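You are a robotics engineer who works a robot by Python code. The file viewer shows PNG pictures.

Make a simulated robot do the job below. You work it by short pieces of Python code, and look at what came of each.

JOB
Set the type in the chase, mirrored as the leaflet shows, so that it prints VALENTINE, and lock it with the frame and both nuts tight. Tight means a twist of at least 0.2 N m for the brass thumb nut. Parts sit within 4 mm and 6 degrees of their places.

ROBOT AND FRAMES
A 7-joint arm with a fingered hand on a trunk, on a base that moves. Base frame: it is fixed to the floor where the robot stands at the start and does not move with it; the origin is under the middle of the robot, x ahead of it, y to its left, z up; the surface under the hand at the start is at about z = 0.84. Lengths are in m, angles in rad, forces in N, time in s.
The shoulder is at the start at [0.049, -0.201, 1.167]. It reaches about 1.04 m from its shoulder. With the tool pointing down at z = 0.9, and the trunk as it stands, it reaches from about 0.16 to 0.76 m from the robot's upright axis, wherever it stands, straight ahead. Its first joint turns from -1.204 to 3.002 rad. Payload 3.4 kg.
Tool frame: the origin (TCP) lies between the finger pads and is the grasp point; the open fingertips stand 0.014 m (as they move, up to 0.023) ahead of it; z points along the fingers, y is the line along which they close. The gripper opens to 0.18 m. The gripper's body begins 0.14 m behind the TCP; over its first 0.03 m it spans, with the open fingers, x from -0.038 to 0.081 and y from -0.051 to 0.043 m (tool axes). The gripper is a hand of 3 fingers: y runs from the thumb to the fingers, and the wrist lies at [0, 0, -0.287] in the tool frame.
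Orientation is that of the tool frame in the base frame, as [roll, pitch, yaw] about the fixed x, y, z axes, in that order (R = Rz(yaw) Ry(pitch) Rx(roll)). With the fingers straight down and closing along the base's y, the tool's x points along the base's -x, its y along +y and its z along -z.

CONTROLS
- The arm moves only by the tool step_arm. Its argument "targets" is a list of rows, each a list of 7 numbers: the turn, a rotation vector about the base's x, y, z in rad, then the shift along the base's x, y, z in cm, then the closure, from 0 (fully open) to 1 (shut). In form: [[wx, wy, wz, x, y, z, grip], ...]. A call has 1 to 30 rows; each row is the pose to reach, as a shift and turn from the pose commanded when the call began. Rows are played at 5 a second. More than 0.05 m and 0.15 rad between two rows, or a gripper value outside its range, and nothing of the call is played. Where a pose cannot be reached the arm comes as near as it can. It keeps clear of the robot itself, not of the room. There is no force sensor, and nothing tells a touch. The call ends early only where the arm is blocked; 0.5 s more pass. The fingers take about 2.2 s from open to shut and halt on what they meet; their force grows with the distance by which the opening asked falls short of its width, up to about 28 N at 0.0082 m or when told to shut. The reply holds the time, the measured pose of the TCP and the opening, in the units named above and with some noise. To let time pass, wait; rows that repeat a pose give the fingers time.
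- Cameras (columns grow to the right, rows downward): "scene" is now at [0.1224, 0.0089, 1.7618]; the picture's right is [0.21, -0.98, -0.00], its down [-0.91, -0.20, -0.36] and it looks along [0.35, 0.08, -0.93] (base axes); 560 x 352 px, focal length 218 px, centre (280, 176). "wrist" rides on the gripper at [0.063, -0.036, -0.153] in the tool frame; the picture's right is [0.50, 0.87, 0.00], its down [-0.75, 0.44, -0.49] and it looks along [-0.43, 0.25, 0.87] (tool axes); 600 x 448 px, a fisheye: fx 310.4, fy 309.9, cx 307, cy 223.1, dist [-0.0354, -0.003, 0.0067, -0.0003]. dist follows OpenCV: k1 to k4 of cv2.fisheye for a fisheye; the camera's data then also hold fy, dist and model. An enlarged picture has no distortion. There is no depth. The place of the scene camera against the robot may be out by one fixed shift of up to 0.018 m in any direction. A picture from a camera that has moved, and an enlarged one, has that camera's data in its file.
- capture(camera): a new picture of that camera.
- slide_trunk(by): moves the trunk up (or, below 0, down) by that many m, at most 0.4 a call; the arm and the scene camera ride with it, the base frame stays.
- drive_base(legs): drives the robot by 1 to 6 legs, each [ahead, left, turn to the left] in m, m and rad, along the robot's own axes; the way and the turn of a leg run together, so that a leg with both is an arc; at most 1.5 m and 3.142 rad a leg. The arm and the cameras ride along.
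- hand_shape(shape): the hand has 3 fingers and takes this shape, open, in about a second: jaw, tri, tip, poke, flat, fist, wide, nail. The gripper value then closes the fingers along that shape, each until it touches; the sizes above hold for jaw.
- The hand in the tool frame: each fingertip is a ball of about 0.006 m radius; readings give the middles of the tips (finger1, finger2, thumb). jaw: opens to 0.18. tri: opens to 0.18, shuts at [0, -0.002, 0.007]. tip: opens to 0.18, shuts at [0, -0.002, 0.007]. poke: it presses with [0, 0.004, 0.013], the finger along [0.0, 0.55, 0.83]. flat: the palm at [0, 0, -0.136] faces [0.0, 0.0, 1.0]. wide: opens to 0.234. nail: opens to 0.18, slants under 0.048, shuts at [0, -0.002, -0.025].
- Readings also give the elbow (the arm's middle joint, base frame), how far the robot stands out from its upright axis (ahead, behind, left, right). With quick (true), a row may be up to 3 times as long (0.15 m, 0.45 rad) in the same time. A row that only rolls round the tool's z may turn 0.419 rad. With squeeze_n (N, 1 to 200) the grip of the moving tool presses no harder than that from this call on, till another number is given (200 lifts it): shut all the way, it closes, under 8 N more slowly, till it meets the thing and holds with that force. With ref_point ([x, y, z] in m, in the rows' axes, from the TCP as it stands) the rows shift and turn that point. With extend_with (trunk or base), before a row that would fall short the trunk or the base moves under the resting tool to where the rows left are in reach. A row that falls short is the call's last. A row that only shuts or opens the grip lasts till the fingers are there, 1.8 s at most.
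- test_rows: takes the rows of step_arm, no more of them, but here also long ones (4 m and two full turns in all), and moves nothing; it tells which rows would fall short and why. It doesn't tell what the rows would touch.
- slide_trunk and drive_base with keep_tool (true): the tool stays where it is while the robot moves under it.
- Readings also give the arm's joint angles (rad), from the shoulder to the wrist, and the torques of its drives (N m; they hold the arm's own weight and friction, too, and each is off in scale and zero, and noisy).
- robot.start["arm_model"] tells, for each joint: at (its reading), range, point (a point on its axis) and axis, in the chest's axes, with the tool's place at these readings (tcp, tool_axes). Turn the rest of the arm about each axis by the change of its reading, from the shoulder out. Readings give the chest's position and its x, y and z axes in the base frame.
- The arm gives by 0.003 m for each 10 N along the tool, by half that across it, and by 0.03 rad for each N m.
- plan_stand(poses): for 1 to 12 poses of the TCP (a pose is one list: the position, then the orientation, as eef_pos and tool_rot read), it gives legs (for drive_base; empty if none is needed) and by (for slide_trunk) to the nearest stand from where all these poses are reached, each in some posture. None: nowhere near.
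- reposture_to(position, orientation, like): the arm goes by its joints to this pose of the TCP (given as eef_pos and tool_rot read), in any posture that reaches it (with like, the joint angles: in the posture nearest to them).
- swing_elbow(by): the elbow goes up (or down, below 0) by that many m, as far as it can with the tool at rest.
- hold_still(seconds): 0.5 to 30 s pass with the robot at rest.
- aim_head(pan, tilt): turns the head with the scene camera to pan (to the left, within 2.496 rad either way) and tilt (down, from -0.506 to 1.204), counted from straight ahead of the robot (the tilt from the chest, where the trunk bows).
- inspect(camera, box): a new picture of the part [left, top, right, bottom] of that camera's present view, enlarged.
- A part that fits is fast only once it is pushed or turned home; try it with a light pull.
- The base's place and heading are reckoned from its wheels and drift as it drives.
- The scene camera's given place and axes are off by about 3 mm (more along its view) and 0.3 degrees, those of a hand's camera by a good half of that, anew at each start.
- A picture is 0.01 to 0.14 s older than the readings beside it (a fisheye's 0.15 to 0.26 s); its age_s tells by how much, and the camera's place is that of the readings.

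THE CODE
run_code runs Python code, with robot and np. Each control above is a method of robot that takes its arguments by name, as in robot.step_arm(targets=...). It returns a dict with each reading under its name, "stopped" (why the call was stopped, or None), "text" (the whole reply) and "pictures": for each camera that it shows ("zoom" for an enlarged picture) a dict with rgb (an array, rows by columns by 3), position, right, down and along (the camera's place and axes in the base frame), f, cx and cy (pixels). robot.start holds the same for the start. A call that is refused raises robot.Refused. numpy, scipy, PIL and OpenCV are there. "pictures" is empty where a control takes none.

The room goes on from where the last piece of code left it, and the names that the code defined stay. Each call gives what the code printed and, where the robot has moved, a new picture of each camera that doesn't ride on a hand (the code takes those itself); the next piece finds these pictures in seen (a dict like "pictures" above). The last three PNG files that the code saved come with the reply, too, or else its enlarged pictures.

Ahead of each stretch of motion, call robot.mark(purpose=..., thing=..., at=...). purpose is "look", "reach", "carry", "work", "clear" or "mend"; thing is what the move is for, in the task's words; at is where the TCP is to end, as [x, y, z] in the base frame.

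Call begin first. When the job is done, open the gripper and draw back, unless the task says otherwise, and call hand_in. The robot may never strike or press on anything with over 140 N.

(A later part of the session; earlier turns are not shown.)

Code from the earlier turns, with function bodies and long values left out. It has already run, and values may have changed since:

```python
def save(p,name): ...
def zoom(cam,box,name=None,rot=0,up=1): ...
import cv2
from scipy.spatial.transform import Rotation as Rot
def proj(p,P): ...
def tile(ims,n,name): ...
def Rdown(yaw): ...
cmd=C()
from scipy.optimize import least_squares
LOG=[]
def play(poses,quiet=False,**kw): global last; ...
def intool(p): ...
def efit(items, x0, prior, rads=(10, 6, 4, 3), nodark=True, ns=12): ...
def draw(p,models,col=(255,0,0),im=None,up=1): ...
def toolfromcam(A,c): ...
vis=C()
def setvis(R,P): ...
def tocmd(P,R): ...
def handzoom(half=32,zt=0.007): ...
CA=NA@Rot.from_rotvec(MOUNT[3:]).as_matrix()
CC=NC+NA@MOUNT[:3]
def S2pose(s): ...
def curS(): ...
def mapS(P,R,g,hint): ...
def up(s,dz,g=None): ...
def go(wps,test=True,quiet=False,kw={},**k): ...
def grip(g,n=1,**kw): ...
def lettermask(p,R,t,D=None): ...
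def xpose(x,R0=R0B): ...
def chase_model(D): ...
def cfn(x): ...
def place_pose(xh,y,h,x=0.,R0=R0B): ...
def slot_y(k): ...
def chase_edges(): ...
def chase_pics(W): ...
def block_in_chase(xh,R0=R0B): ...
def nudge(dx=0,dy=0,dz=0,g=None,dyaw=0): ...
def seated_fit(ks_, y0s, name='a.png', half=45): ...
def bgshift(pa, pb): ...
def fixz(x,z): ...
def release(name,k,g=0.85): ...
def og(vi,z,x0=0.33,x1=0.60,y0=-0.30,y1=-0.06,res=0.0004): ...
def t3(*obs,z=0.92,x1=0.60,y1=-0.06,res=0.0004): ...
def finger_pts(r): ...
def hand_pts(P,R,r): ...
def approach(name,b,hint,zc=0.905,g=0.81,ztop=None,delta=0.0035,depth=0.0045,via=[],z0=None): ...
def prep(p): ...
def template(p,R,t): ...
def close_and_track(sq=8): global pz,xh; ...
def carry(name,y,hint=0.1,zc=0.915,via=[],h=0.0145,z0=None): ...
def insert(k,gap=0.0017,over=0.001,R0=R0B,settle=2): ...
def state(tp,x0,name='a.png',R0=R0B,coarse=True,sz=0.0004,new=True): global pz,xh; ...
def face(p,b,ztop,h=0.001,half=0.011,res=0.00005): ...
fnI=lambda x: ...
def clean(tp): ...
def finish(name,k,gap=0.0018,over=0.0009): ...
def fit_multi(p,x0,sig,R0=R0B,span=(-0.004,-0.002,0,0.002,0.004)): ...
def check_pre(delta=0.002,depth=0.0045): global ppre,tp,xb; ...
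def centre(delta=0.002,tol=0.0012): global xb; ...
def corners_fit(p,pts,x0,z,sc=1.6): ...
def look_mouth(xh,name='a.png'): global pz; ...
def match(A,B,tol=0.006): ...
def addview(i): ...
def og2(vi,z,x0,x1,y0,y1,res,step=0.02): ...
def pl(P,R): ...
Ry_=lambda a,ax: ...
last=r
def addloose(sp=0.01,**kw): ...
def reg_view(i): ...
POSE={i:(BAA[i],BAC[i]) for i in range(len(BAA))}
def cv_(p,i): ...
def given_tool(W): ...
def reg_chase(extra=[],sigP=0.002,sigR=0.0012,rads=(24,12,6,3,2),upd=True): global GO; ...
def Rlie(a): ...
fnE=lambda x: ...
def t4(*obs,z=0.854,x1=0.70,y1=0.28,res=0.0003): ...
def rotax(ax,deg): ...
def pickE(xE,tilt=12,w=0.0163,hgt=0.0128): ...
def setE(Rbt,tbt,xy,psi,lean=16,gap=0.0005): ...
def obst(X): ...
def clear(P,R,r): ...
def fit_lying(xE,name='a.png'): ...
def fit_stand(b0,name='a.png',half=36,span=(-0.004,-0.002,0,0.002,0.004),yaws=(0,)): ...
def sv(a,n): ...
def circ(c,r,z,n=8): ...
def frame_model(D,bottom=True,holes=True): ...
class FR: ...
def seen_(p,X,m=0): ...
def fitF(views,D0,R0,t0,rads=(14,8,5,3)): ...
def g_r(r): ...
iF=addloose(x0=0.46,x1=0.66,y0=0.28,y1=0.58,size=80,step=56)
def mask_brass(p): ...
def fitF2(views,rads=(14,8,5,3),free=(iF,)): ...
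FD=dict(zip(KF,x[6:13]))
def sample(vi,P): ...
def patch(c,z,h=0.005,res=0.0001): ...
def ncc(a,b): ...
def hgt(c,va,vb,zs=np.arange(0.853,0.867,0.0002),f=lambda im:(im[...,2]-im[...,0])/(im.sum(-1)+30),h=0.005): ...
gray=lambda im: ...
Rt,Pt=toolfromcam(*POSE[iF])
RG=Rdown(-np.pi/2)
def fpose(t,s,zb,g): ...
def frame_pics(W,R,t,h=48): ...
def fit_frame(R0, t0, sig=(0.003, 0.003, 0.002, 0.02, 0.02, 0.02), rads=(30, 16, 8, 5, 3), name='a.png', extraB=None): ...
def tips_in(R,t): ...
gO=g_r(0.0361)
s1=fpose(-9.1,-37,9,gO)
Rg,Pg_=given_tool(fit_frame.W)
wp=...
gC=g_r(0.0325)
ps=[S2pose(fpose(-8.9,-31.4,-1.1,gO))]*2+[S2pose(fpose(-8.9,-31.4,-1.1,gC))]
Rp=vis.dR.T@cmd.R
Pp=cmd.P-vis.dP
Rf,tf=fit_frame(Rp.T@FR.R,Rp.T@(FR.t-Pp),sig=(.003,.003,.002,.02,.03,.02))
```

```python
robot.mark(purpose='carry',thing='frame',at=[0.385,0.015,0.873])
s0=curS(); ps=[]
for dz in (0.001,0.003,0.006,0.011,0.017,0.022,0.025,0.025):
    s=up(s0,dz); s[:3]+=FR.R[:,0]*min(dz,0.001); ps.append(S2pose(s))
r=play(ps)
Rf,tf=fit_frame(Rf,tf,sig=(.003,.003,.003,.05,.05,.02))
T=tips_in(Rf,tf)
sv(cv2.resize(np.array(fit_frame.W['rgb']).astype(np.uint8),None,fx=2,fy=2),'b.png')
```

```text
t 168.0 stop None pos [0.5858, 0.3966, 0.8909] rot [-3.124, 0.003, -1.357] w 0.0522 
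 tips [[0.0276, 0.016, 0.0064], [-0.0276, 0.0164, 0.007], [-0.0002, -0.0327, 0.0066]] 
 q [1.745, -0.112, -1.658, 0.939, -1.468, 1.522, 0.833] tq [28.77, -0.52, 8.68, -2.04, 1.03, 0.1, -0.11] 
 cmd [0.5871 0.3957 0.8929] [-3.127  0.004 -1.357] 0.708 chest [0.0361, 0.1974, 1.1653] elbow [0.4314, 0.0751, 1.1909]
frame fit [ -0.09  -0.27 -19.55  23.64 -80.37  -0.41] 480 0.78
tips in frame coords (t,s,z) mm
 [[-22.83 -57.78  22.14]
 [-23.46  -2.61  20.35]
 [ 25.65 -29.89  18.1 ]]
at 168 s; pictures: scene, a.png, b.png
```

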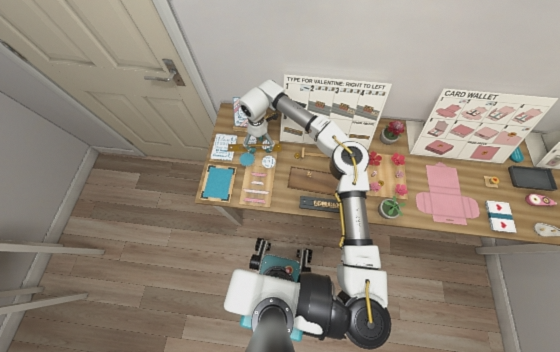

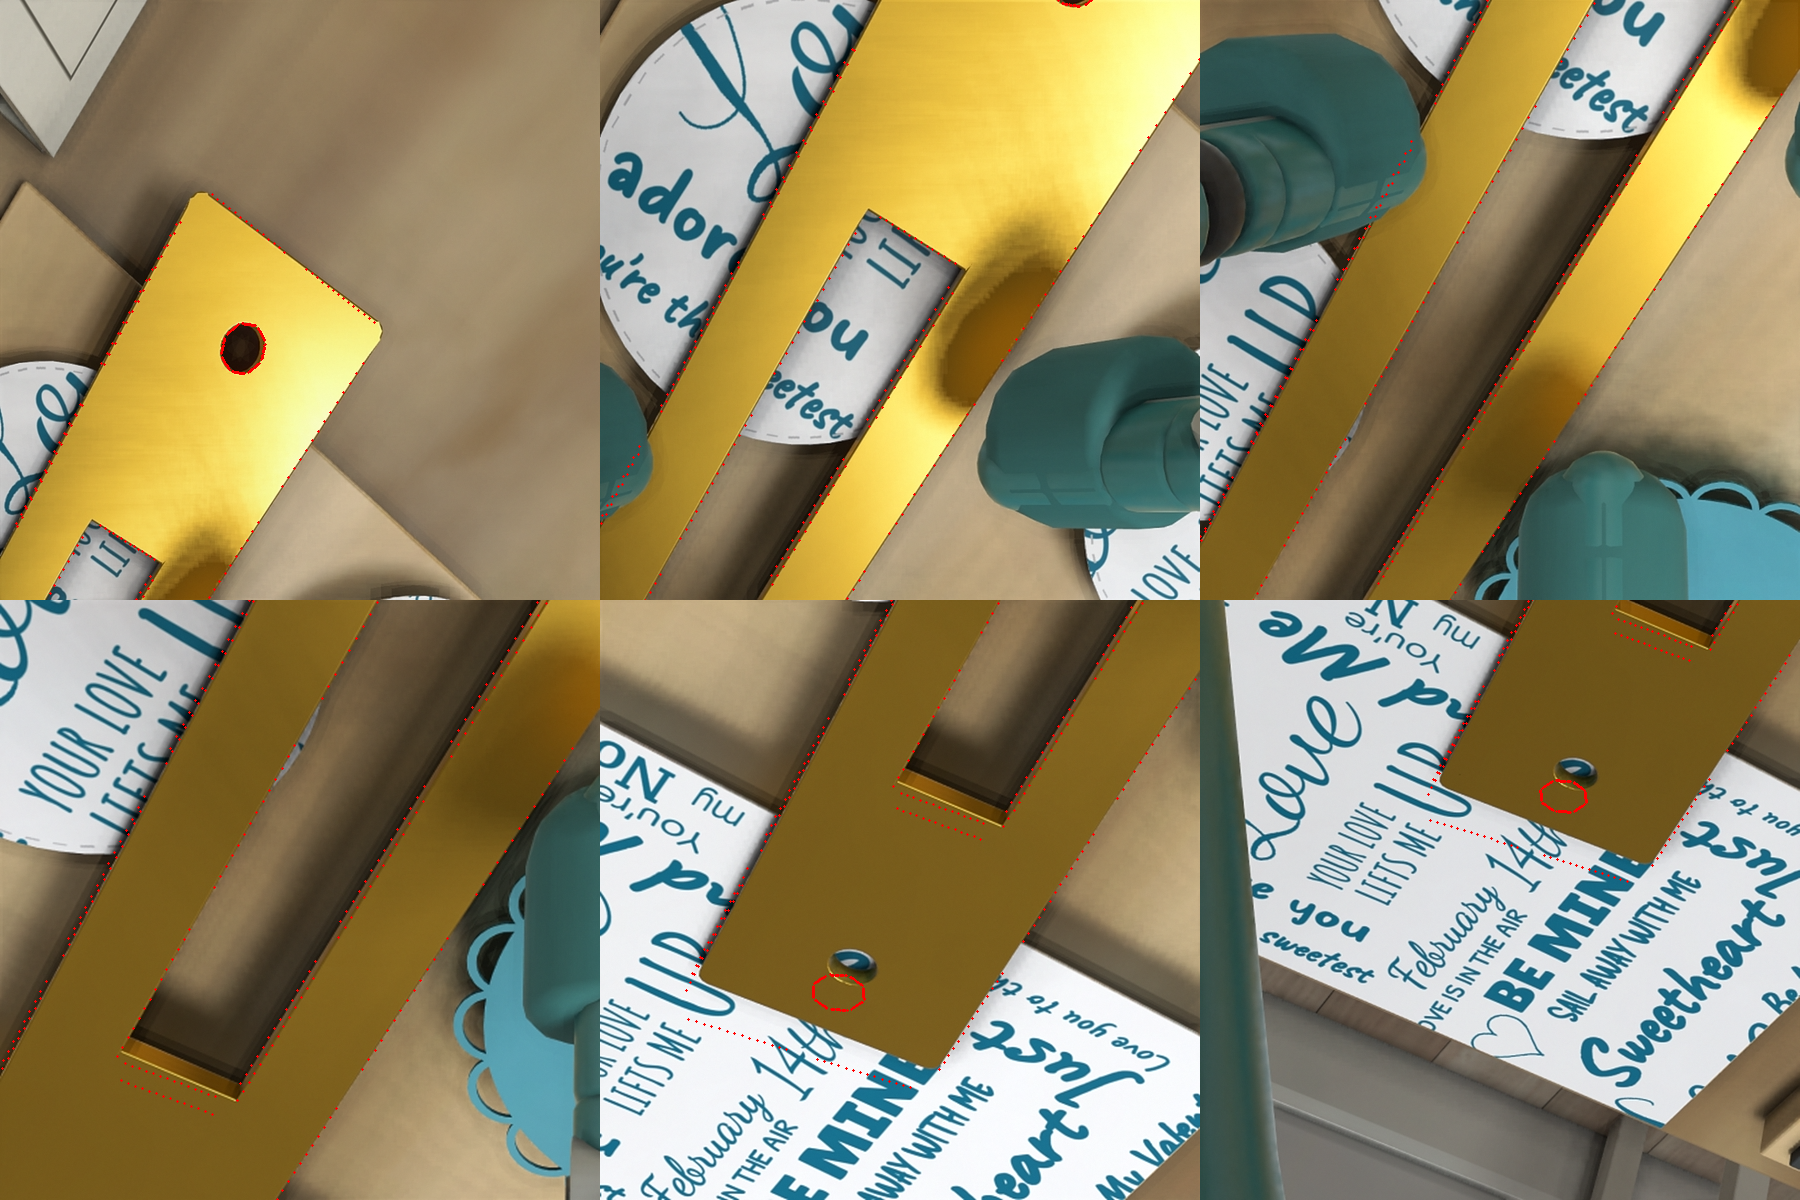

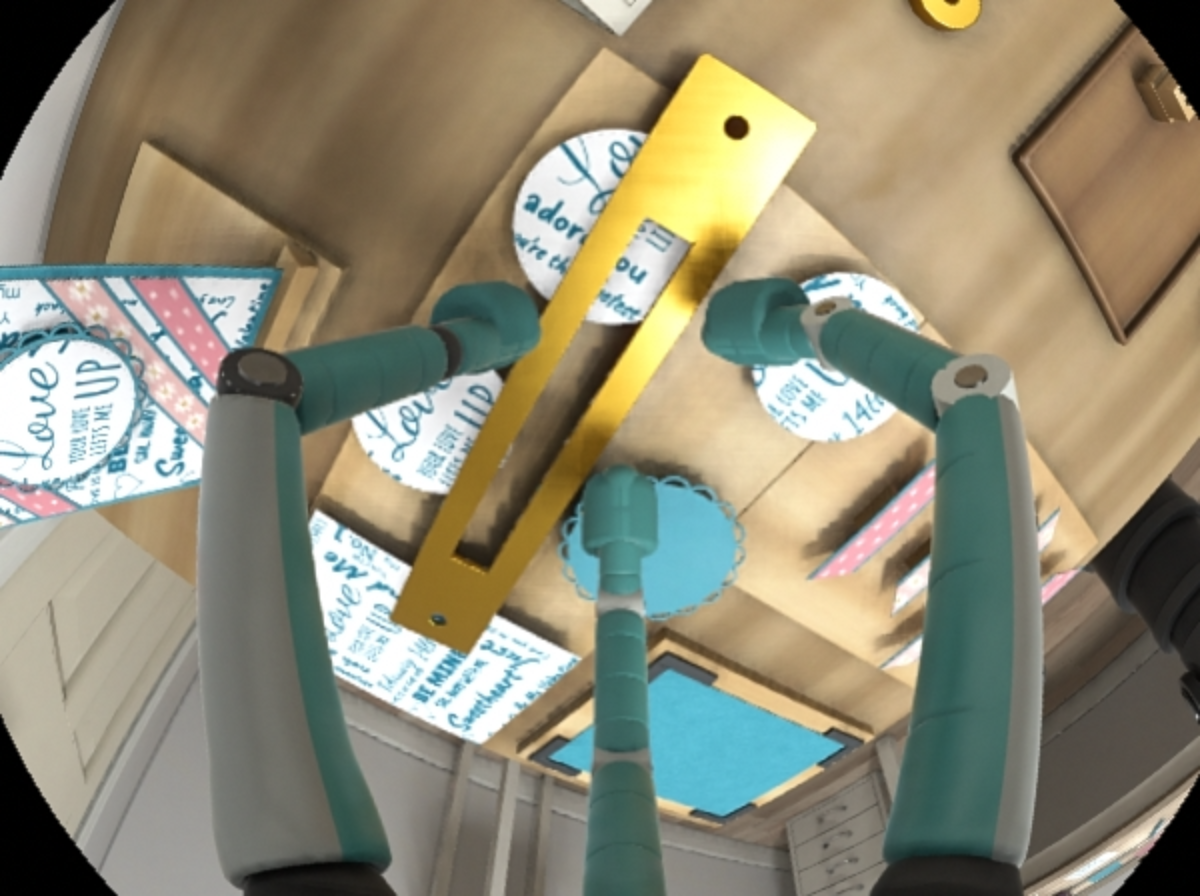

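```python
def rt_(tips):
    out=[]
    for T,a in zip(tips,(30,150,-90)):
        e=np.array([np.cos(np.radians(a)),np.sin(np.radians(a))]); n=np.array([-e[1],e[0]]); out.append([T[0]*e[0]+T[1]*e[1],T[0]*n[0]+T[1]*n[1],T[2]])
    return (np.array(out)*1000).round(1)
for r in LOG:
    print(r['time_s'],r['width'],*[list(map(float,x)) for x in rt_(r['fingertips'])], r['eef_pos'][2])
print(CC, CA.round(4))
```

```text
5.6 0.0987 [55.4, 0.1, 6.7] [55.3, -0.2, 7.1] [56.0, -0.8, 7.7] 1.0203
9.7 0.0452 [28.9, 0.4, 6.8] [28.7, 0.3, 6.9] [29.6, -0.5, 6.5] 0.9254
11.2 0.0313 [22.2, 0.5, 6.9] [22.7, 0.1, 8.3] [21.9, 0.1, 7.2] 0.8672
11.7 0.0313 [22.2, 0.5, 6.9] [22.7, 0.1, 8.3] [21.9, 0.1, 7.2] 0.8669
13.7 0.0336 [23.2, 0.6, 8.2] [23.5, -0.4, 8.1] [23.7, 0.2, 7.6] 0.8658
15.4 0.0108 [12.4, -0.9, 8.0] [12.7, 1.9, 7.1] [7.6, 0.2, 6.1] 0.8658
20.2 0.0086 [12.4, -0.9, 8.0] [11.6, 1.1, 7.1] [7.9, 0.3, 7.5] 0.8928
21.1 0.0105 [12.2, -1.1, 6.8] [11.6, 1.1, 7.1] [7.6, -0.2, 6.1] 0.8833
22.4 0.0101 [12.3, -2.3, 6.8] [10.9, 2.6, 7.3] [8.5, 0.2, 6.0] 0.8763
23.3 0.0101 [12.3, -2.3, 6.8] [10.9, 2.6, 7.3] [8.5, 0.2, 6.0] 0.8736
24.7 0.0253 [20.8, -0.1, 8.4] [20.7, 0.1, 7.2] [19.8, -0.1, 8.2] 0.873
27.7 0.0327 [23.7, -0.5, 8.2] [22.8, -0.6, 7.4] [23.8, -0.6, 7.3] 0.8659
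29.2 0.0101 [11.5, -1.0, 6.8] [13.3, 1.7, 7.0] [6.1, -0.5, 5.8] 0.8659
32.3 0.0074 [11.5, -1.0, 6.8] [13.5, 0.5, 6.9] [5.2, -0.3, 6.4] 0.8874
33.8 0.0084 [11.5, -1.0, 6.8] [13.7, 2.1, 7.4] [6.8, -0.1, 6.8] 0.8743
35.1 0.0271 [20.6, -1.1, 6.6] [21.2, -0.3, 7.3] [19.2, -1.2, 7.5] 0.8743
40.2 0.0319 [22.0, 0.2, 7.0] [21.8, 0.1, 7.2] [21.4, 0.4, 7.2] 0.8655
42.2 0.0098 [11.0, -2.4, 7.5] [12.5, 1.5, 6.7] [5.2, 0.3, 6.4] 0.8656
47.7 0.0082 [11.1, -1.3, 6.4] [12.5, 1.5, 6.7] [5.2, 0.3, 6.4] 0.8866
49.6 0.0088 [11.1, -1.3, 6.4] [12.5, 1.5, 6.7] [6.4, -0.2, 5.8] 0.8742
51.0 0.0269 [19.3, 0.2, 6.7] [19.7, -0.7, 6.7] [19.6, -0.0, 7.0] 0.8742
55.6 0.036 [23.7, -0.3, 7.3] [23.6, -0.1, 6.7] [25.2, -0.5, 6.6] 0.8657
57.5 0.0082 [12.3, -1.0, 7.2] [14.0, 0.7, 7.0] [2.9, 0.4, 5.8] 0.8652
62.4 0.0076 [11.0, -0.9, 6.5] [13.6, 0.7, 7.1] [2.9, 0.4, 5.8] 0.8869
64.3 0.008 [10.2, -1.9, 7.1] [13.6, 0.7, 7.1] [2.9, 0.4, 5.8] 0.8729
65.7 0.029 [20.3, -0.7, 6.8] [20.6, 0.5, 7.8] [18.9, -0.2, 7.1] 0.8729
69.4 0.0342 [23.2, -0.6, 6.6] [23.0, 0.4, 6.2] [22.8, 0.5, 7.1] 0.865
71.1 0.0126 [13.1, -2.0, 6.9] [13.1, 1.8, 7.3] [7.7, 0.2, 4.6] 0.8652
75.4 0.0115 [11.3, -1.8, 7.3] [13.1, 1.8, 7.3] [7.6, -0.0, 5.0] 0.887
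77.1 0.0125 [11.8, -1.0, 6.8] [13.1, 1.8, 7.3] [7.0, -0.0, 4.2] 0.8727
78.5 0.0273 [19.5, 0.3, 6.9] [20.9, 1.3, 7.6] [19.4, 0.6, 6.7] 0.8727
83.8 0.0327 [21.8, -0.4, 8.1] [23.1, 0.3, 6.9] [22.8, 0.4, 6.2] 0.8655
84.4 0.0327 [21.8, -0.4, 8.1] [23.1, 0.3, 6.9] [22.8, 0.4, 6.2] 0.8634
86.5 0.0121 [12.5, -0.7, 7.1] [12.5, 2.3, 7.6] [7.3, 0.4, 6.1] 0.8633
91.8 0.0111 [12.5, -0.7, 7.1] [14.1, 0.6, 6.8] [7.7, 0.3, 6.7] 0.8869
93.5 0.0111 [12.5, -0.7, 7.1] [14.1, 0.6, 6.8] [7.7, 0.3, 6.7] 0.8719
95.0 0.0294 [19.9, -1.5, 6.5] [24.7, -0.3, 7.2] [18.9, -0.1, 6.9] 0.872
98.1 0.0317 [22.3, -1.2, 7.2] [22.3, 0.3, 7.1] [22.9, 0.3, 7.3] 0.8696
99.7 0.0106 [11.5, -2.3, 7.4] [11.9, 1.3, 7.4] [6.1, -0.7, 4.4] 0.8698
102.8 0.0109 [12.0, -0.2, 7.7] [14.3, 1.4, 7.1] [5.6, -0.4, 6.6] 0.8881
104.9 0.0115 [8.3, -2.1, 4.5] [15.9, 0.9, 6.8] [6.8, 0.2, 6.4] 0.8791
106.9 0.0103 [11.0, -0.5, 7.8] [12.9, 1.4, 6.2] [5.6, 0.1, 6.0] 0.8856
108.2 0.0103 [11.0, -0.5, 7.8] [12.9, 1.4, 6.2] [5.6, 0.1, 6.0] 0.8831
109.3 0.0103 [11.0, -0.5, 7.8] [12.9, 1.4, 6.2] [5.6, 0.1, 6.0] 0.8794
110.5 0.0097 [10.7, -1.5, 6.6] [13.0, 0.7, 6.9] [5.6, 0.1, 6.0] 0.8715
111.9 0.031 [19.4, -0.1, 6.6] [25.5, 1.0, 6.4] [19.4, -0.3, 7.0] 0.8713
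113.4 0.0274 [19.4, -0.1, 6.6] [19.7, -0.1, 6.8] [19.4, -0.3, 7.0] 0.9246
115.6 0.0274 [19.4, -0.1, 6.6] [19.7, -0.1, 6.8] [19.4, -0.3, 7.0] 0.9247
118.0 0.0274 [19.4, -0.1, 6.6] [19.7, -0.1, 6.8] [19.4, -0.3, 7.0] 0.9109
119.7 0.0274 [19.4, -0.1, 6.6] [19.7, -0.1, 6.8] [19.4, -0.3, 7.0] 0.8653
121.6 0.0122 [13.0, -1.7, 6.4] [11.6, 2.7, 7.2] [5.3, 0.3, 5.7] 0.8654
125.4 0.011 [12.6, -0.7, 7.4] [12.3, 0.1, 7.4] [5.8, -0.4, 6.5] 0.8881
126.7 0.0104 [12.6, -0.7, 7.4] [12.3, 0.1, 7.4] [5.8, -0.4, 6.5] 0.8826
128.4 0.0111 [13.0, -0.8, 6.8] [12.2, 0.7, 7.1] [6.6, -0.3, 6.2] 0.8728
130.5 0.0286 [21.1, 0.2, 6.8] [19.2, -0.2, 7.2] [19.5, -0.0, 7.0] 0.8725
134.0 0.0306 [21.5, 0.3, 7.0] [22.3, 0.6, 6.4] [21.7, -0.1, 7.1] 0.8833
135.5 0.0306 [21.5, 0.3, 7.0] [22.3, 0.6, 6.4] [21.7, -0.1, 7.1] 0.8597
137.1 0.0158 [12.2, -3.3, 6.4] [11.9, 3.0, 5.5] [8.0, 0.3, 5.4] 0.8599
141.8 0.0153 [11.3, -2.2, 6.0] [11.0, 2.7, 6.0] [8.0, 0.3, 5.4] 0.8735
142.6 0.0153 [11.3, -2.2, 6.0] [11.0, 2.7, 6.0] [8.0, 0.3, 5.4] 0.8677
144.2 0.0291 [20.6, -0.1, 7.0] [21.1, 0.1, 6.7] [20.1, -0.2, 6.9] 0.8677
147.7 0.0291 [20.6, -0.1, 7.0] [21.1, 0.1, 6.7] [21.2, -0.1, 7.1] 0.8668
149.6 0.0163 [12.8, -1.8, 6.5] [11.4, 1.6, 6.0] [8.6, -0.3, 5.1] 0.8667
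152.7 0.0155 [13.0, -0.5, 6.4] [11.4, 1.3, 5.9] [8.6, -0.3, 5.1] 0.886
154.3 0.0166 [12.8, -2.2, 5.2] [11.8, 2.4, 5.8] [8.6, -0.3, 5.1] 0.884
155.4 0.0159 [12.9, -2.3, 6.8] [11.8, 1.0, 6.0] [8.6, -0.3, 5.1] 0.875
156.8 0.027 [19.0, -0.2, 7.5] [18.8, 1.2, 6.7] [19.2, -0.8, 6.5] 0.8749
160.9 0.0637 [38.3, -0.6, 7.1] [38.5, -0.3, 7.2] [38.2, 0.1, 6.6] 0.8935
162.2 0.0596 [36.3, 0.1, 6.8] [36.1, 0.1, 6.9] [35.9, 0.2, 6.9] 0.8763
163.9 0.0596 [36.3, 0.1, 6.8] [36.1, 0.1, 6.9] [35.9, 0.2, 6.9] 0.8661
166.1 0.0502 [29.6, 3.1, 6.8] [29.5, -2.1, 6.9] [33.3, 0.6, 7.5] 0.8673
168.0 0.0522 [31.9, 0.1, 6.4] [32.1, -0.4, 7.0] [32.7, -0.2, 6.6] 0.8909
[ 0.06128103 -0.03758097 -0.15322195] [[ 0.5017 -0.7515 -0.4284]
 [ 0.865   0.4366  0.2473]
 [ 0.0012 -0.4947  0.8691]]
at 168 s; pictures: none, as the robot has not moved
```

```python
Rp=vis.dR.T@cmd.R; Pp=cmd.P-vis.dP
Rf,tf=fit_frame(Rp.T@FR.R,Rp.T@(FR.t-Pp),sig=(.003,.003,.002,.02,.03,.02))
T=tips_in(Rf,tf)
iG=addloose(x0=0.46,x1=0.66,y0=0.28,y1=0.58,size=80,step=56)
# register against the previous hover view on the card and the third disc, which were not touched
POSE[iG]=(Rp@CA,Pp+Rp@CC)
a=og2(iF,0.8584,0.48,0.68,0.28,0.58,0.00025); b=og2(iG,0.8584,0.48,0.68,0.28,0.58,0.00025)
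tile([a,b],1,'b.png')
def shift(c,h=0.008,z=0.8584,va=iF,vb=None):
    vb=vb or iG
    A=gray(sample(va,patch(c,z,h))).astype(np.float32); B=gray(sample(vb,patch(c,z,h+0.008))).astype(np.float32)
    m=cv2.matchTemplate(B,A,cv2.TM_CCOEFF_NORMED); i,j=np.unravel_index(m.argmax(),m.shape); return (80-i)*0.1,(80-j)*0.1,round(float(m.max()),2)
for nm,c in [('card',(0.525,0.53)),('card',(0.605,0.535)),('d3',(0.512,0.352)),('d2',(0.63,0.378)),('d2',(0.633,0.358)),('love',(0.607,0.473))]: print(nm,shift(c))
```

```text
frame fit [ 0.34 -0.67  2.98 -0.03 13.11  1.02] 644 0.59
tips in frame coords (t,s,z) mm
 [[-24.4  -58.18  22.  ]
 [-24.74  -2.98  21.39]
 [ 24.32 -30.43  22.44]]
11 {(0, 11): 12, (1, 11): 12, (6, 11): 23, (10, 11): 174}
card (np.float64(-1.8), np.float64(4.6000000000000005), 0.96)
card (np.float64(-0.1), np.float64(3.8000000000000003), 0.96)
d3 (np.float64(-2.6), np.float64(0.9), 0.86)
d2 (np.float64(-0.1), np.float64(0.8), 0.99)
d2 (np.float64(-0.1), np.float64(0.5), 0.98)
love (np.float64(-0.2), np.float64(2.6), 0.95)
at 168 s; pictures: a.png, b.png
```

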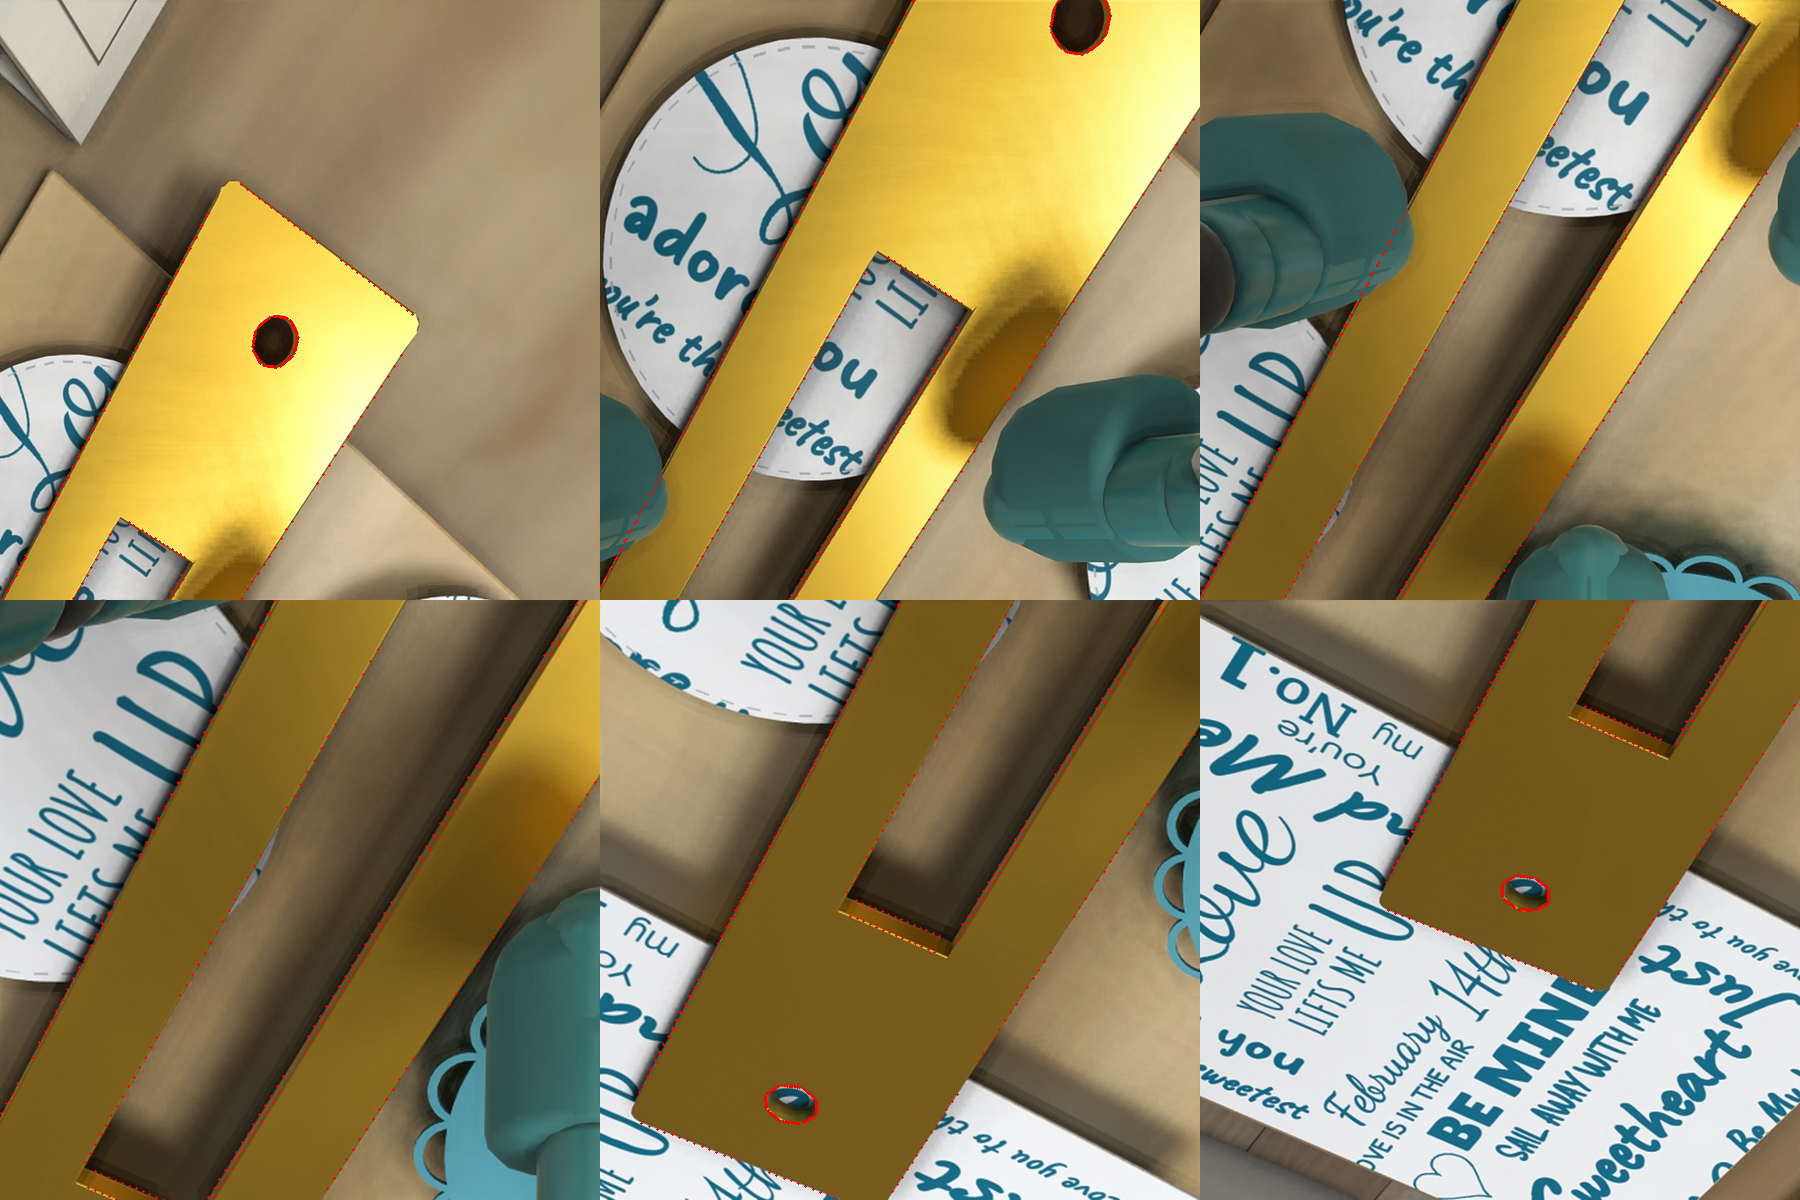

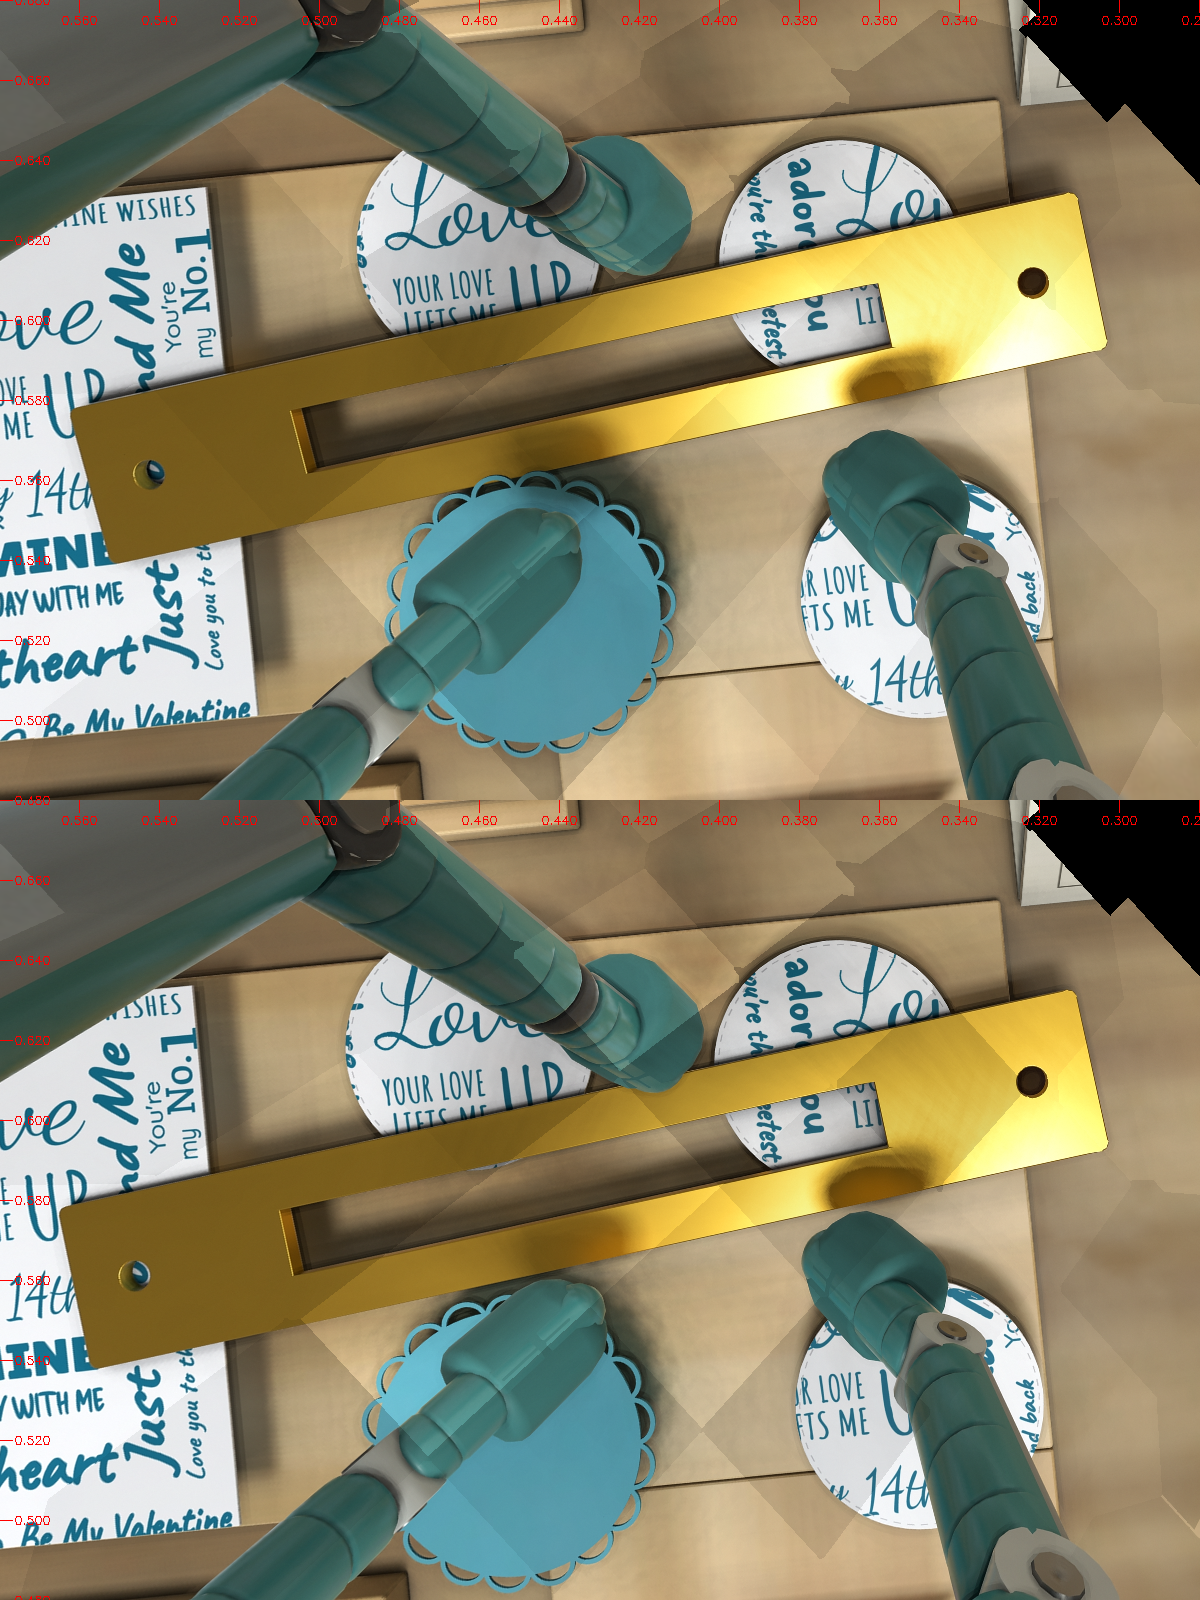

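```python
cs=[(0.525,0.53),(0.605,0.535),(0.512,0.352),(0.63,0.378),(0.633,0.358),(0.607,0.473)]
for it in range(2):
    sh=np.array([shift(c)[:2] for c in cs])/1000; A0,c0=POSE[iG]
    def f(x):
        A=Rot.from_rotvec(x[3:]).as_matrix(); e=[]
        for c,s in zip(cs,sh):
            d=A@(np.r_[np.array(c)+s,0.8584]-c0); X=c0+x[:3]+d*(0.8584-c0[2]-x[2])/d[2]; e+=list((X[:2]-c)/0.0002)
        return np.r_[e,x[3:]/0.003]
    s=least_squares(f,np.zeros(6),x_scale=0.001); POSE[iG]=(Rot.from_rotvec(s.x[3:]).as_matrix()@A0,c0+s.x[:3]); print((s.x*1000).round(2),s.fun.round(1))
Rt,Pt=toolfromcam(*POSE[iG]); old=(vis.dP.copy(),vis.dR.copy()); setvis(Rt,Pt)
FR.R=Rt@Rf; FR.t=Pt+Rt@tf; print('frame',FR.t,Rot.from_matrix(FR.R).as_euler('xyz'))
for nm,c in (('d2',(0.6148,0.3697)),('love',(0.6183,0.4604)),('scallop',(0.5222,0.4503))): print(nm,((np.r_[c,0.8584]-FR.t)@FR.R*1000).round(1))
print(old[0]*1000)
```

```text
[-0.56 -0.14 -3.22 -0.73 -3.88  3.34] [-0.2  0.9 -0.2 -0.6 -0.1  0.5  0.1 -0.2  0.2  0.1  0.1 -0.6 -0.2 -1.3
  1.1]
[-0.25  0.12  0.21 -0.6  -1.48  0.22] [-0.4  0.1 -0.1 -0.2  0.   0.4  0.1 -0.3  0.1  0.1  0.4 -0.2 -0.2 -0.5
  0.1]
vis [0.5851 0.3988 0.8896] [-3.1292  0.0025 -1.3565] cmd-vis mm [ 2.05 -3.19  3.32] mrad [ 2.5 -2.  -0.2]
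frame [0.58675719 0.43060667 0.86102803] [0.00244923 0.0006856  0.2152826 ]
d2 [ 14.4 -65.5  -2.5]
love [37.2 22.4 -2.7]
scallop [-58.9  33.   -2.7]
[ 1.88019003 -3.58370678 -0.01025437]
at 168 s; pictures: none, as the robot has not moved
```

```python
robot.mark(purpose='mend',thing='frame',at=[0.584,0.400,0.866])
vis.dP,vis.dR=np.array([0.00195,-0.0034,0.0003]),Rot.from_rotvec([0.0015,-0.006,0.002]).as_matrix()
wp=[(-8.9,-29,z) for z in (20,16,12,8,4.5,1.5,-0.8,-2.0,-2.2,-2.2,-2.2)]
r=play([S2pose(fpose(*w,gO)) for w in wp])
Rp=vis.dR.T@cmd.R; Pp=cmd.P-vis.dP
Rf,tf=fit_frame(Rp.T@FR.R,Rp.T@(FR.t-Pp),sig=(.003,.003,.002,.01,.02,.01))
T=tips_in(Rf,tf)
save(handzoom(110),'a.png')
```

```text
t 170.3 stop None pos [0.5844, 0.3995, 0.8655] rot [-3.135, 0.005, -1.356] w 0.0596 
 tips [[0.0307, 0.0184, 0.0076], [-0.0304, 0.0182, 0.0075], [-0.0005, -0.0366, 0.0066]] 
 q [1.707, -0.12, -1.676, 0.923, -1.482, 1.496, 0.824] tq [28.05, -1.33, 8.47, -1.73, 0.92, 0.02, -0.09] 
 cmd [0.5862 0.397  0.8661] [-3.136  0.003 -1.353] 0.668 chest [0.0362, 0.1974, 1.1653] elbow [0.4281, 0.0728, 1.176]
frame fit [-0.33  0.41  0.12 -1.28  2.12  0.99] 600 0.66
tips in frame coords (t,s,z) mm
 [[-27.02 -60.07  -3.05]
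 [-26.76   1.03  -2.88]
 [ 28.01 -28.93  -1.9 ]]
at 170 s; pictures: scene, a.png
```

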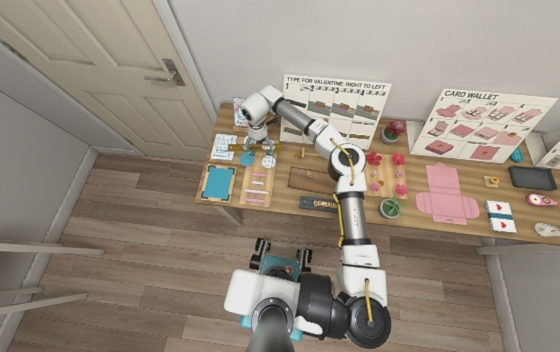

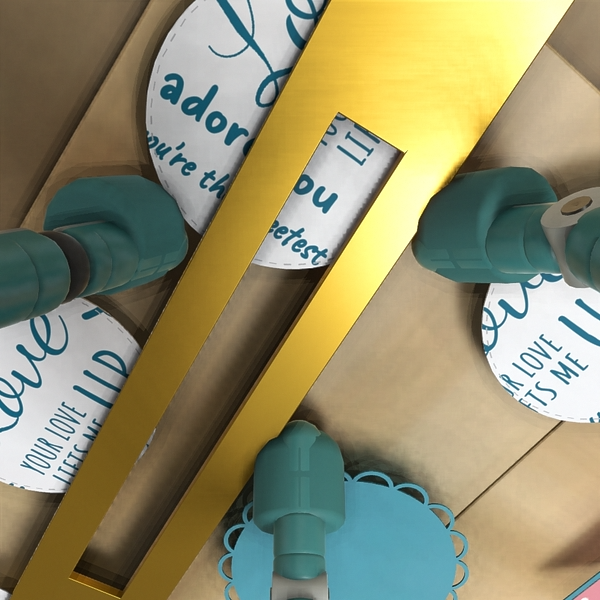

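```python
r=grip(1.0,3,squeeze_n=18)
print(rt_(r['fingertips']))
r=robot.hold_still(seconds=0.5); last=r; print(rt_(r['fingertips']),r['eef_pos'])
Rf,tf=fit_frame(Rf,tf,sig=(.004,.003,.002,.02,.04,.03),rads=(40,24,12,6,3))
T=tips_in(Rf,tf)
save(handzoom(110),'b.png')
```

```text
t 171.8 stop None pos [0.5842, 0.3996, 0.8656] rot [-3.135, 0.006, -1.356] w 0.0515 
 tips [[0.0298, 0.0171, 0.0065], [-0.0195, 0.0124, 0.0081], [-0.0003, -0.0382, 0.0073]] 
 q [1.707, -0.12, -1.676, 0.923, -1.48, 1.496, 0.824] tq [28.76, -0.88, 8.03, -2.1, 0.74, -0.06, -0.03] 
 cmd [0.5862 0.397  0.8661] [-3.136  0.003 -1.353] 1.0 chest [0.0361, 0.1974, 1.1653] elbow [0.4281, 0.0728, 1.176]
[[34.4 -0.1  6.5]
 [23.1 -1.   8.1]
 [38.2 -0.3  7.3]]
[[34.4 -0.1  6.5]
 [19.7 -2.4  7.6]
 [38.5 -0.7  6.8]] [0.5843, 0.3995, 0.8655]
frame fit [ 4.79 -2.72 -0.04 -0.1  -0.39  6.27] 624 0.6
tips in frame coords (t,s,z) mm
 [[-30.87 -56.26  -1.91]
 [-25.33 -10.6   -2.94]
 [ 24.95 -26.17  -2.07]]
at 172 s; pictures: scene, a.png, b.png
```

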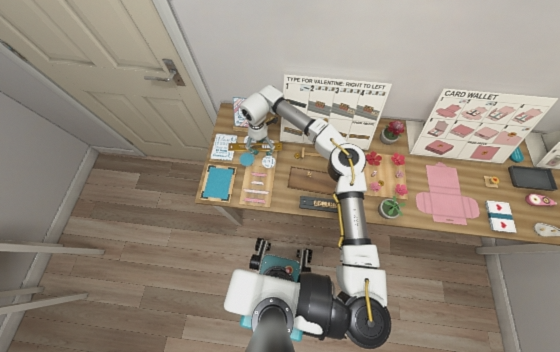

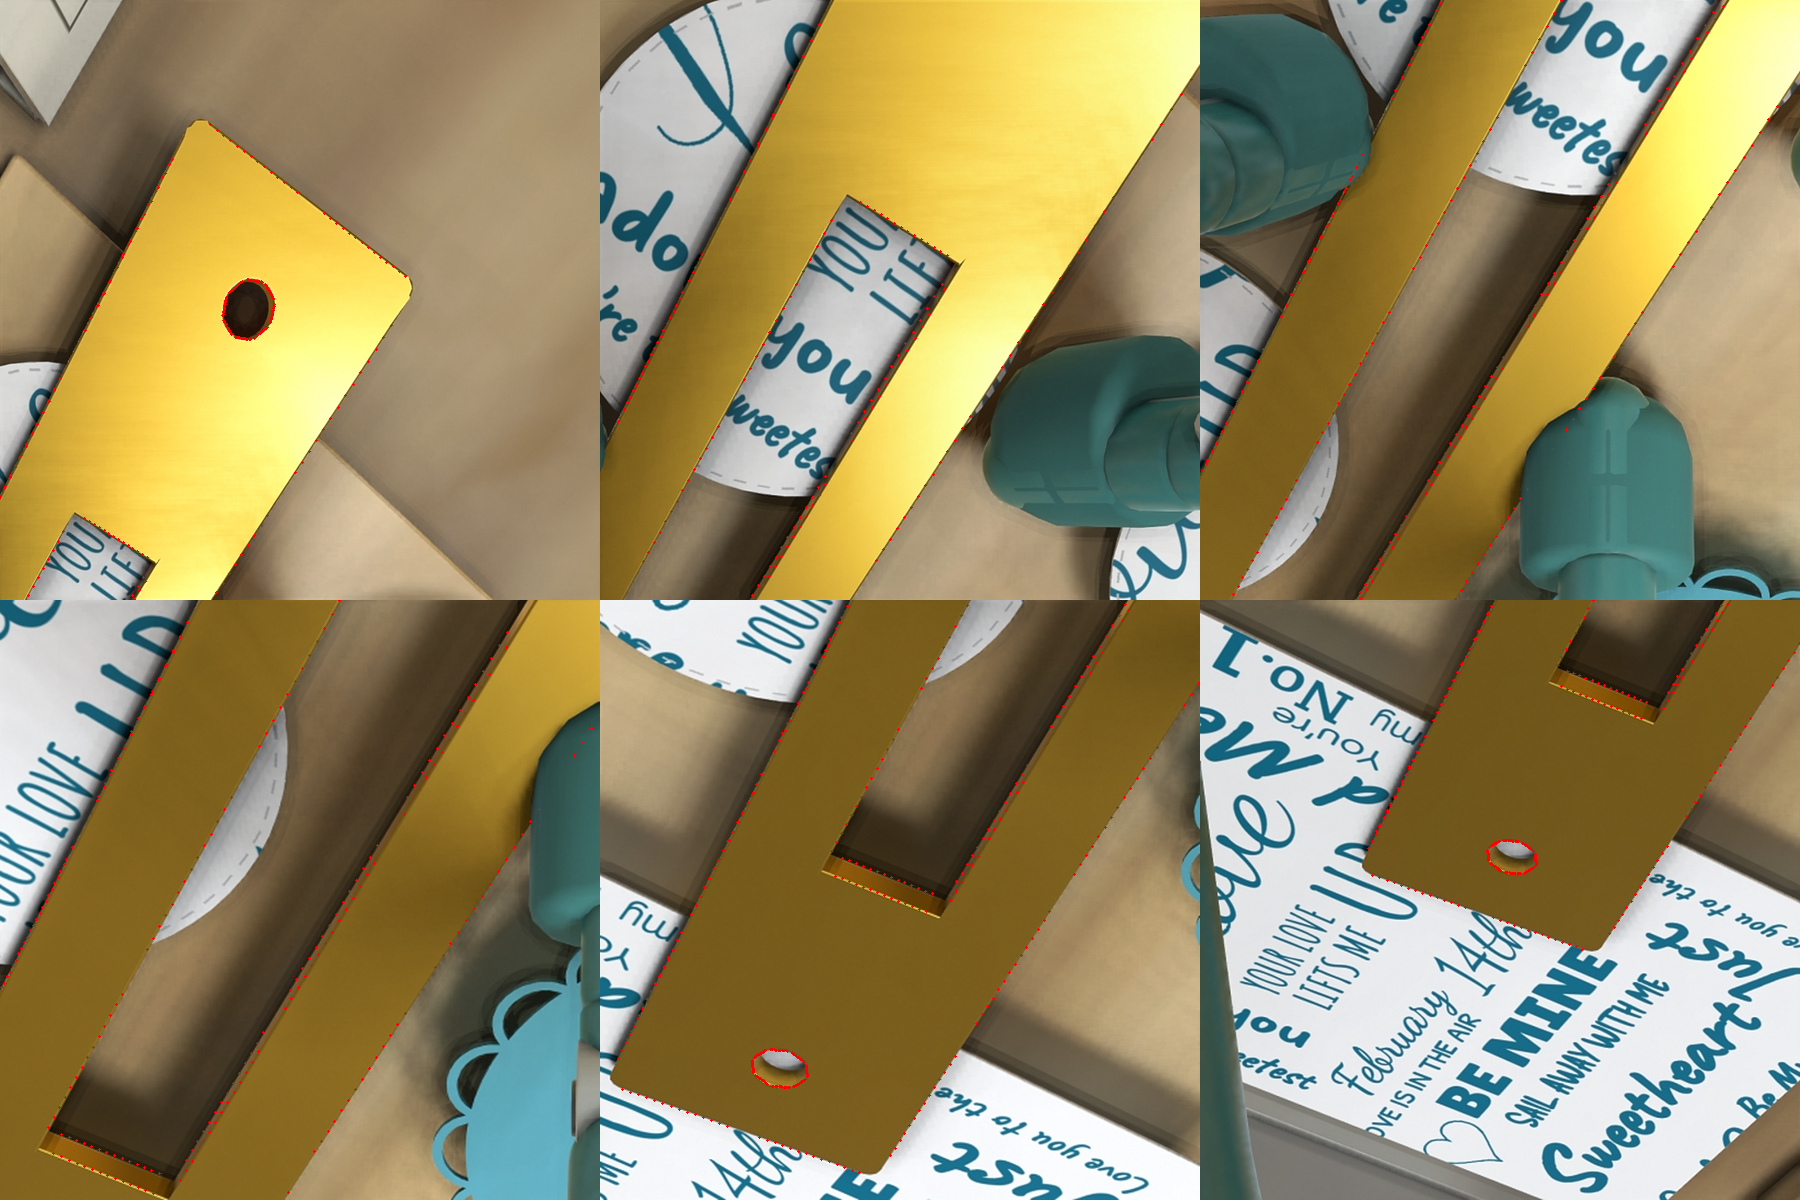

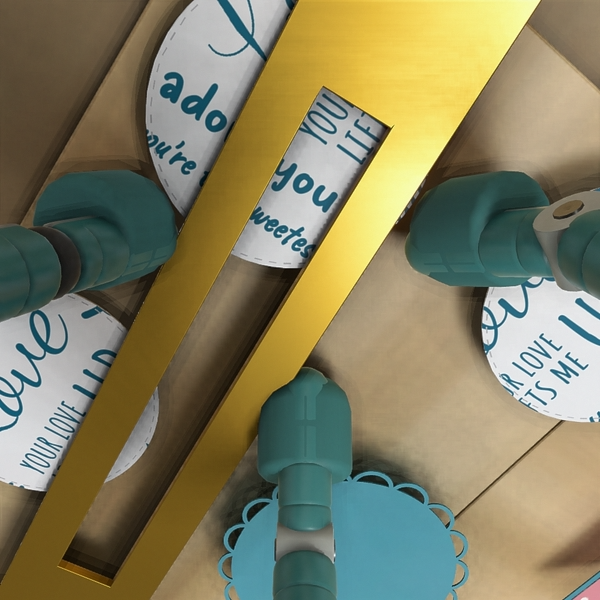

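```python
Rp=vis.dR.T@cmd.R; Pp=cmd.P-vis.dP
FRold=(FR.R.copy(),FR.t.copy())
FR.R=Rp@Rf; FR.t=Pp+Rp@tf; print(FR.t,Rot.from_matrix(FR.R).as_euler('xyz'))
DISC={'d2':((0.6148,0.3697),30.6),'love':((0.6183,0.4604),30.6),'scallop':((0.5222,0.4503),35.6),'d3':((0.531,0.347),30.6)}
def clear_(t,s,r):
    tips={'A':(t-r/2,s+r*.866),'B':(t-r/2,s-r*.866),'T':(t+r,s)}; o={}
    for k,p in tips.items():
        o[k]=min((round(float(np.hypot(*(((np.r_[c,0.8584]-FR.t)@FR.R*1000)[:2]-p))-rr-6.3),1),nm) for nm,(c,rr) in DISC.items())
    return o
print('now',((Pp-FR.t)@FR.R*1000).round(1))
for a in [(-12,-26.5,39),(-10.5,-26.5,39),(-9,-20,36.3),(-9,-16,36.3),(-9,-14,36.3),(-9,-12,36.3)]: print(a,clear_(*a))
```

```text
[0.59160821 0.42929878 0.86109684] [0.00109213 0.00240427 0.22254357]
now [-13.6 -26.6   4.7]
(-12, -26.5, 39) {'A': (0.6, 'scallop'), 'B': (4.2, 'd2'), 'T': (3.8, 'd2')}
(-10.5, -26.5, 39) {'A': (1.8, 'scallop'), 'B': (2.7, 'd2'), 'T': (4.5, 'd2')}
(-9, -20, 36.3) {'A': (1.5, 'scallop'), 'B': (1.6, 'd2'), 'T': (7.9, 'love')}
(-9, -16, 36.3) {'A': (-0.6, 'scallop'), 'B': (3.0, 'd2'), 'T': (3.9, 'love')}
(-9, -14, 36.3) {'A': (-1.6, 'scallop'), 'B': (3.8, 'd2'), 'T': (1.9, 'love')}
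(-9, -12, 36.3) {'A': (-2.4, 'scallop'), 'B': (4.7, 'd2'), 'T': (-0.0, 'love')}
at 172 s; pictures: none, as the robot has not moved
```

```python
g39=g_r(0.039)
wp=[(-13.6,-26.6,-2.3,g39),(-12,-26.5,-2.4,g39),(-10.2,-25.5,-2.7,g39),(-9.6,-23,-3.0,gO),(-9.1,-19.5,-3.2,gO),(-9,-16.5,-3.2,gO)]+[(-9,-15.5,-3.2,gO)]*3
r=play([S2pose(fpose(*w)) for w in wp])
Rp=vis.dR.T@cmd.R; Pp=cmd.P-vis.dP
Rf,tf=fit_frame(Rp.T@FR.R,Rp.T@(FR.t-Pp),sig=(.003,.003,.002,.01,.02,.02),rads=(40,24,12,6,3))
T=tips_in(Rf,tf); print(rt_(r['fingertips']))
save(handzoom(110),'a.png')
```

```text
t 174.3 stop None pos [0.5857, 0.4117, 0.8638] rot [-3.136, 0.002, -1.348] w 0.0596 
 tips [[0.0314, 0.0182, 0.0075], [-0.031, 0.017, 0.0076], [0.0002, -0.0373, 0.0071]] 
 q [1.703, -0.161, -1.677, 0.864, -1.48, 1.501, 0.801] tq [27.87, -1.9, 7.98, -1.71, 0.93, -0.03, -0.05] 
 cmd [0.5882 0.4088 0.8652] [-3.138  0.001 -1.346] 0.668 chest [0.0362, 0.1975, 1.1653] elbow [0.426, 0.0897, 1.1756]
frame fit [  0.38   0.87   3.19  25.9  -67.28 -13.51] 534 0.75
tips in frame coords (t,s,z) mm
 [[-27.29 -48.28  -3.8 ]
 [-27.    14.11  -5.57]
 [ 27.66 -16.38  -7.94]]
[[36.3  0.1  7.5]
 [35.3  0.8  7.6]
 [37.3  0.2  7.1]]
at 174 s; pictures: scene, a.png
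```

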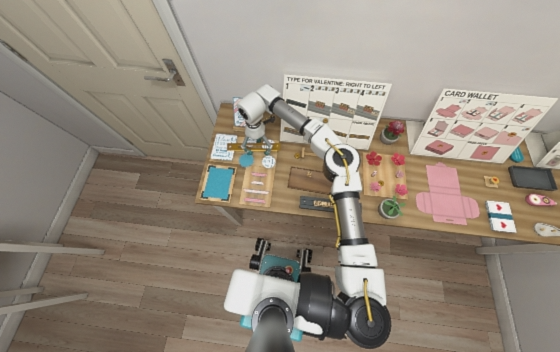

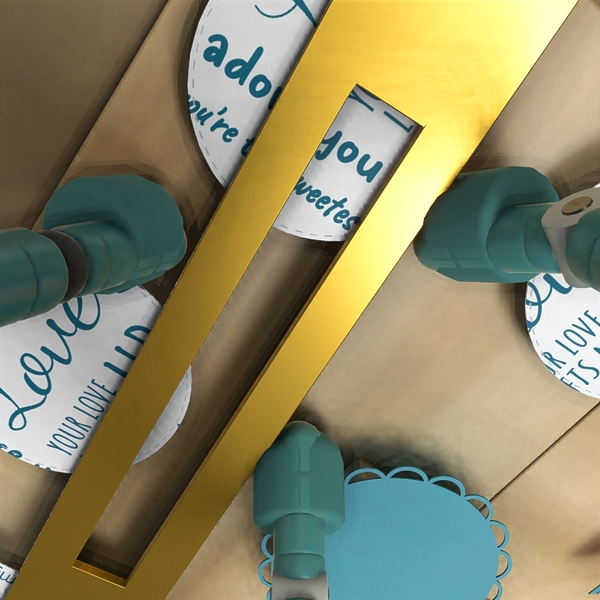

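```python
R0_=Rp.T@FR.R; t0_=Rp.T@(FR.t-Pp)+R0_@[0,0.007,0]
Rf,tf=fit_frame(R0_,t0_,sig=(.003,.005,.001,.005,.01,.02),rads=(50,30,16,8,5,3))
T=tips_in(Rf,tf)
print('frame shift',((Pp+Rp@tf-FR.t)@FR.R*1000).round(2))
```

```text
frame fit [ 0.06  0.52  0.59  2.33 -2.72 -7.71] 642 0.68
tips in frame coords (t,s,z) mm
 [[-26.85 -54.64  -4.09]
 [-26.13   7.77  -4.34]
 [ 28.41 -23.01  -3.92]]
frame shift [0.06 7.52 0.59]
at 174 s; pictures: a.png
```

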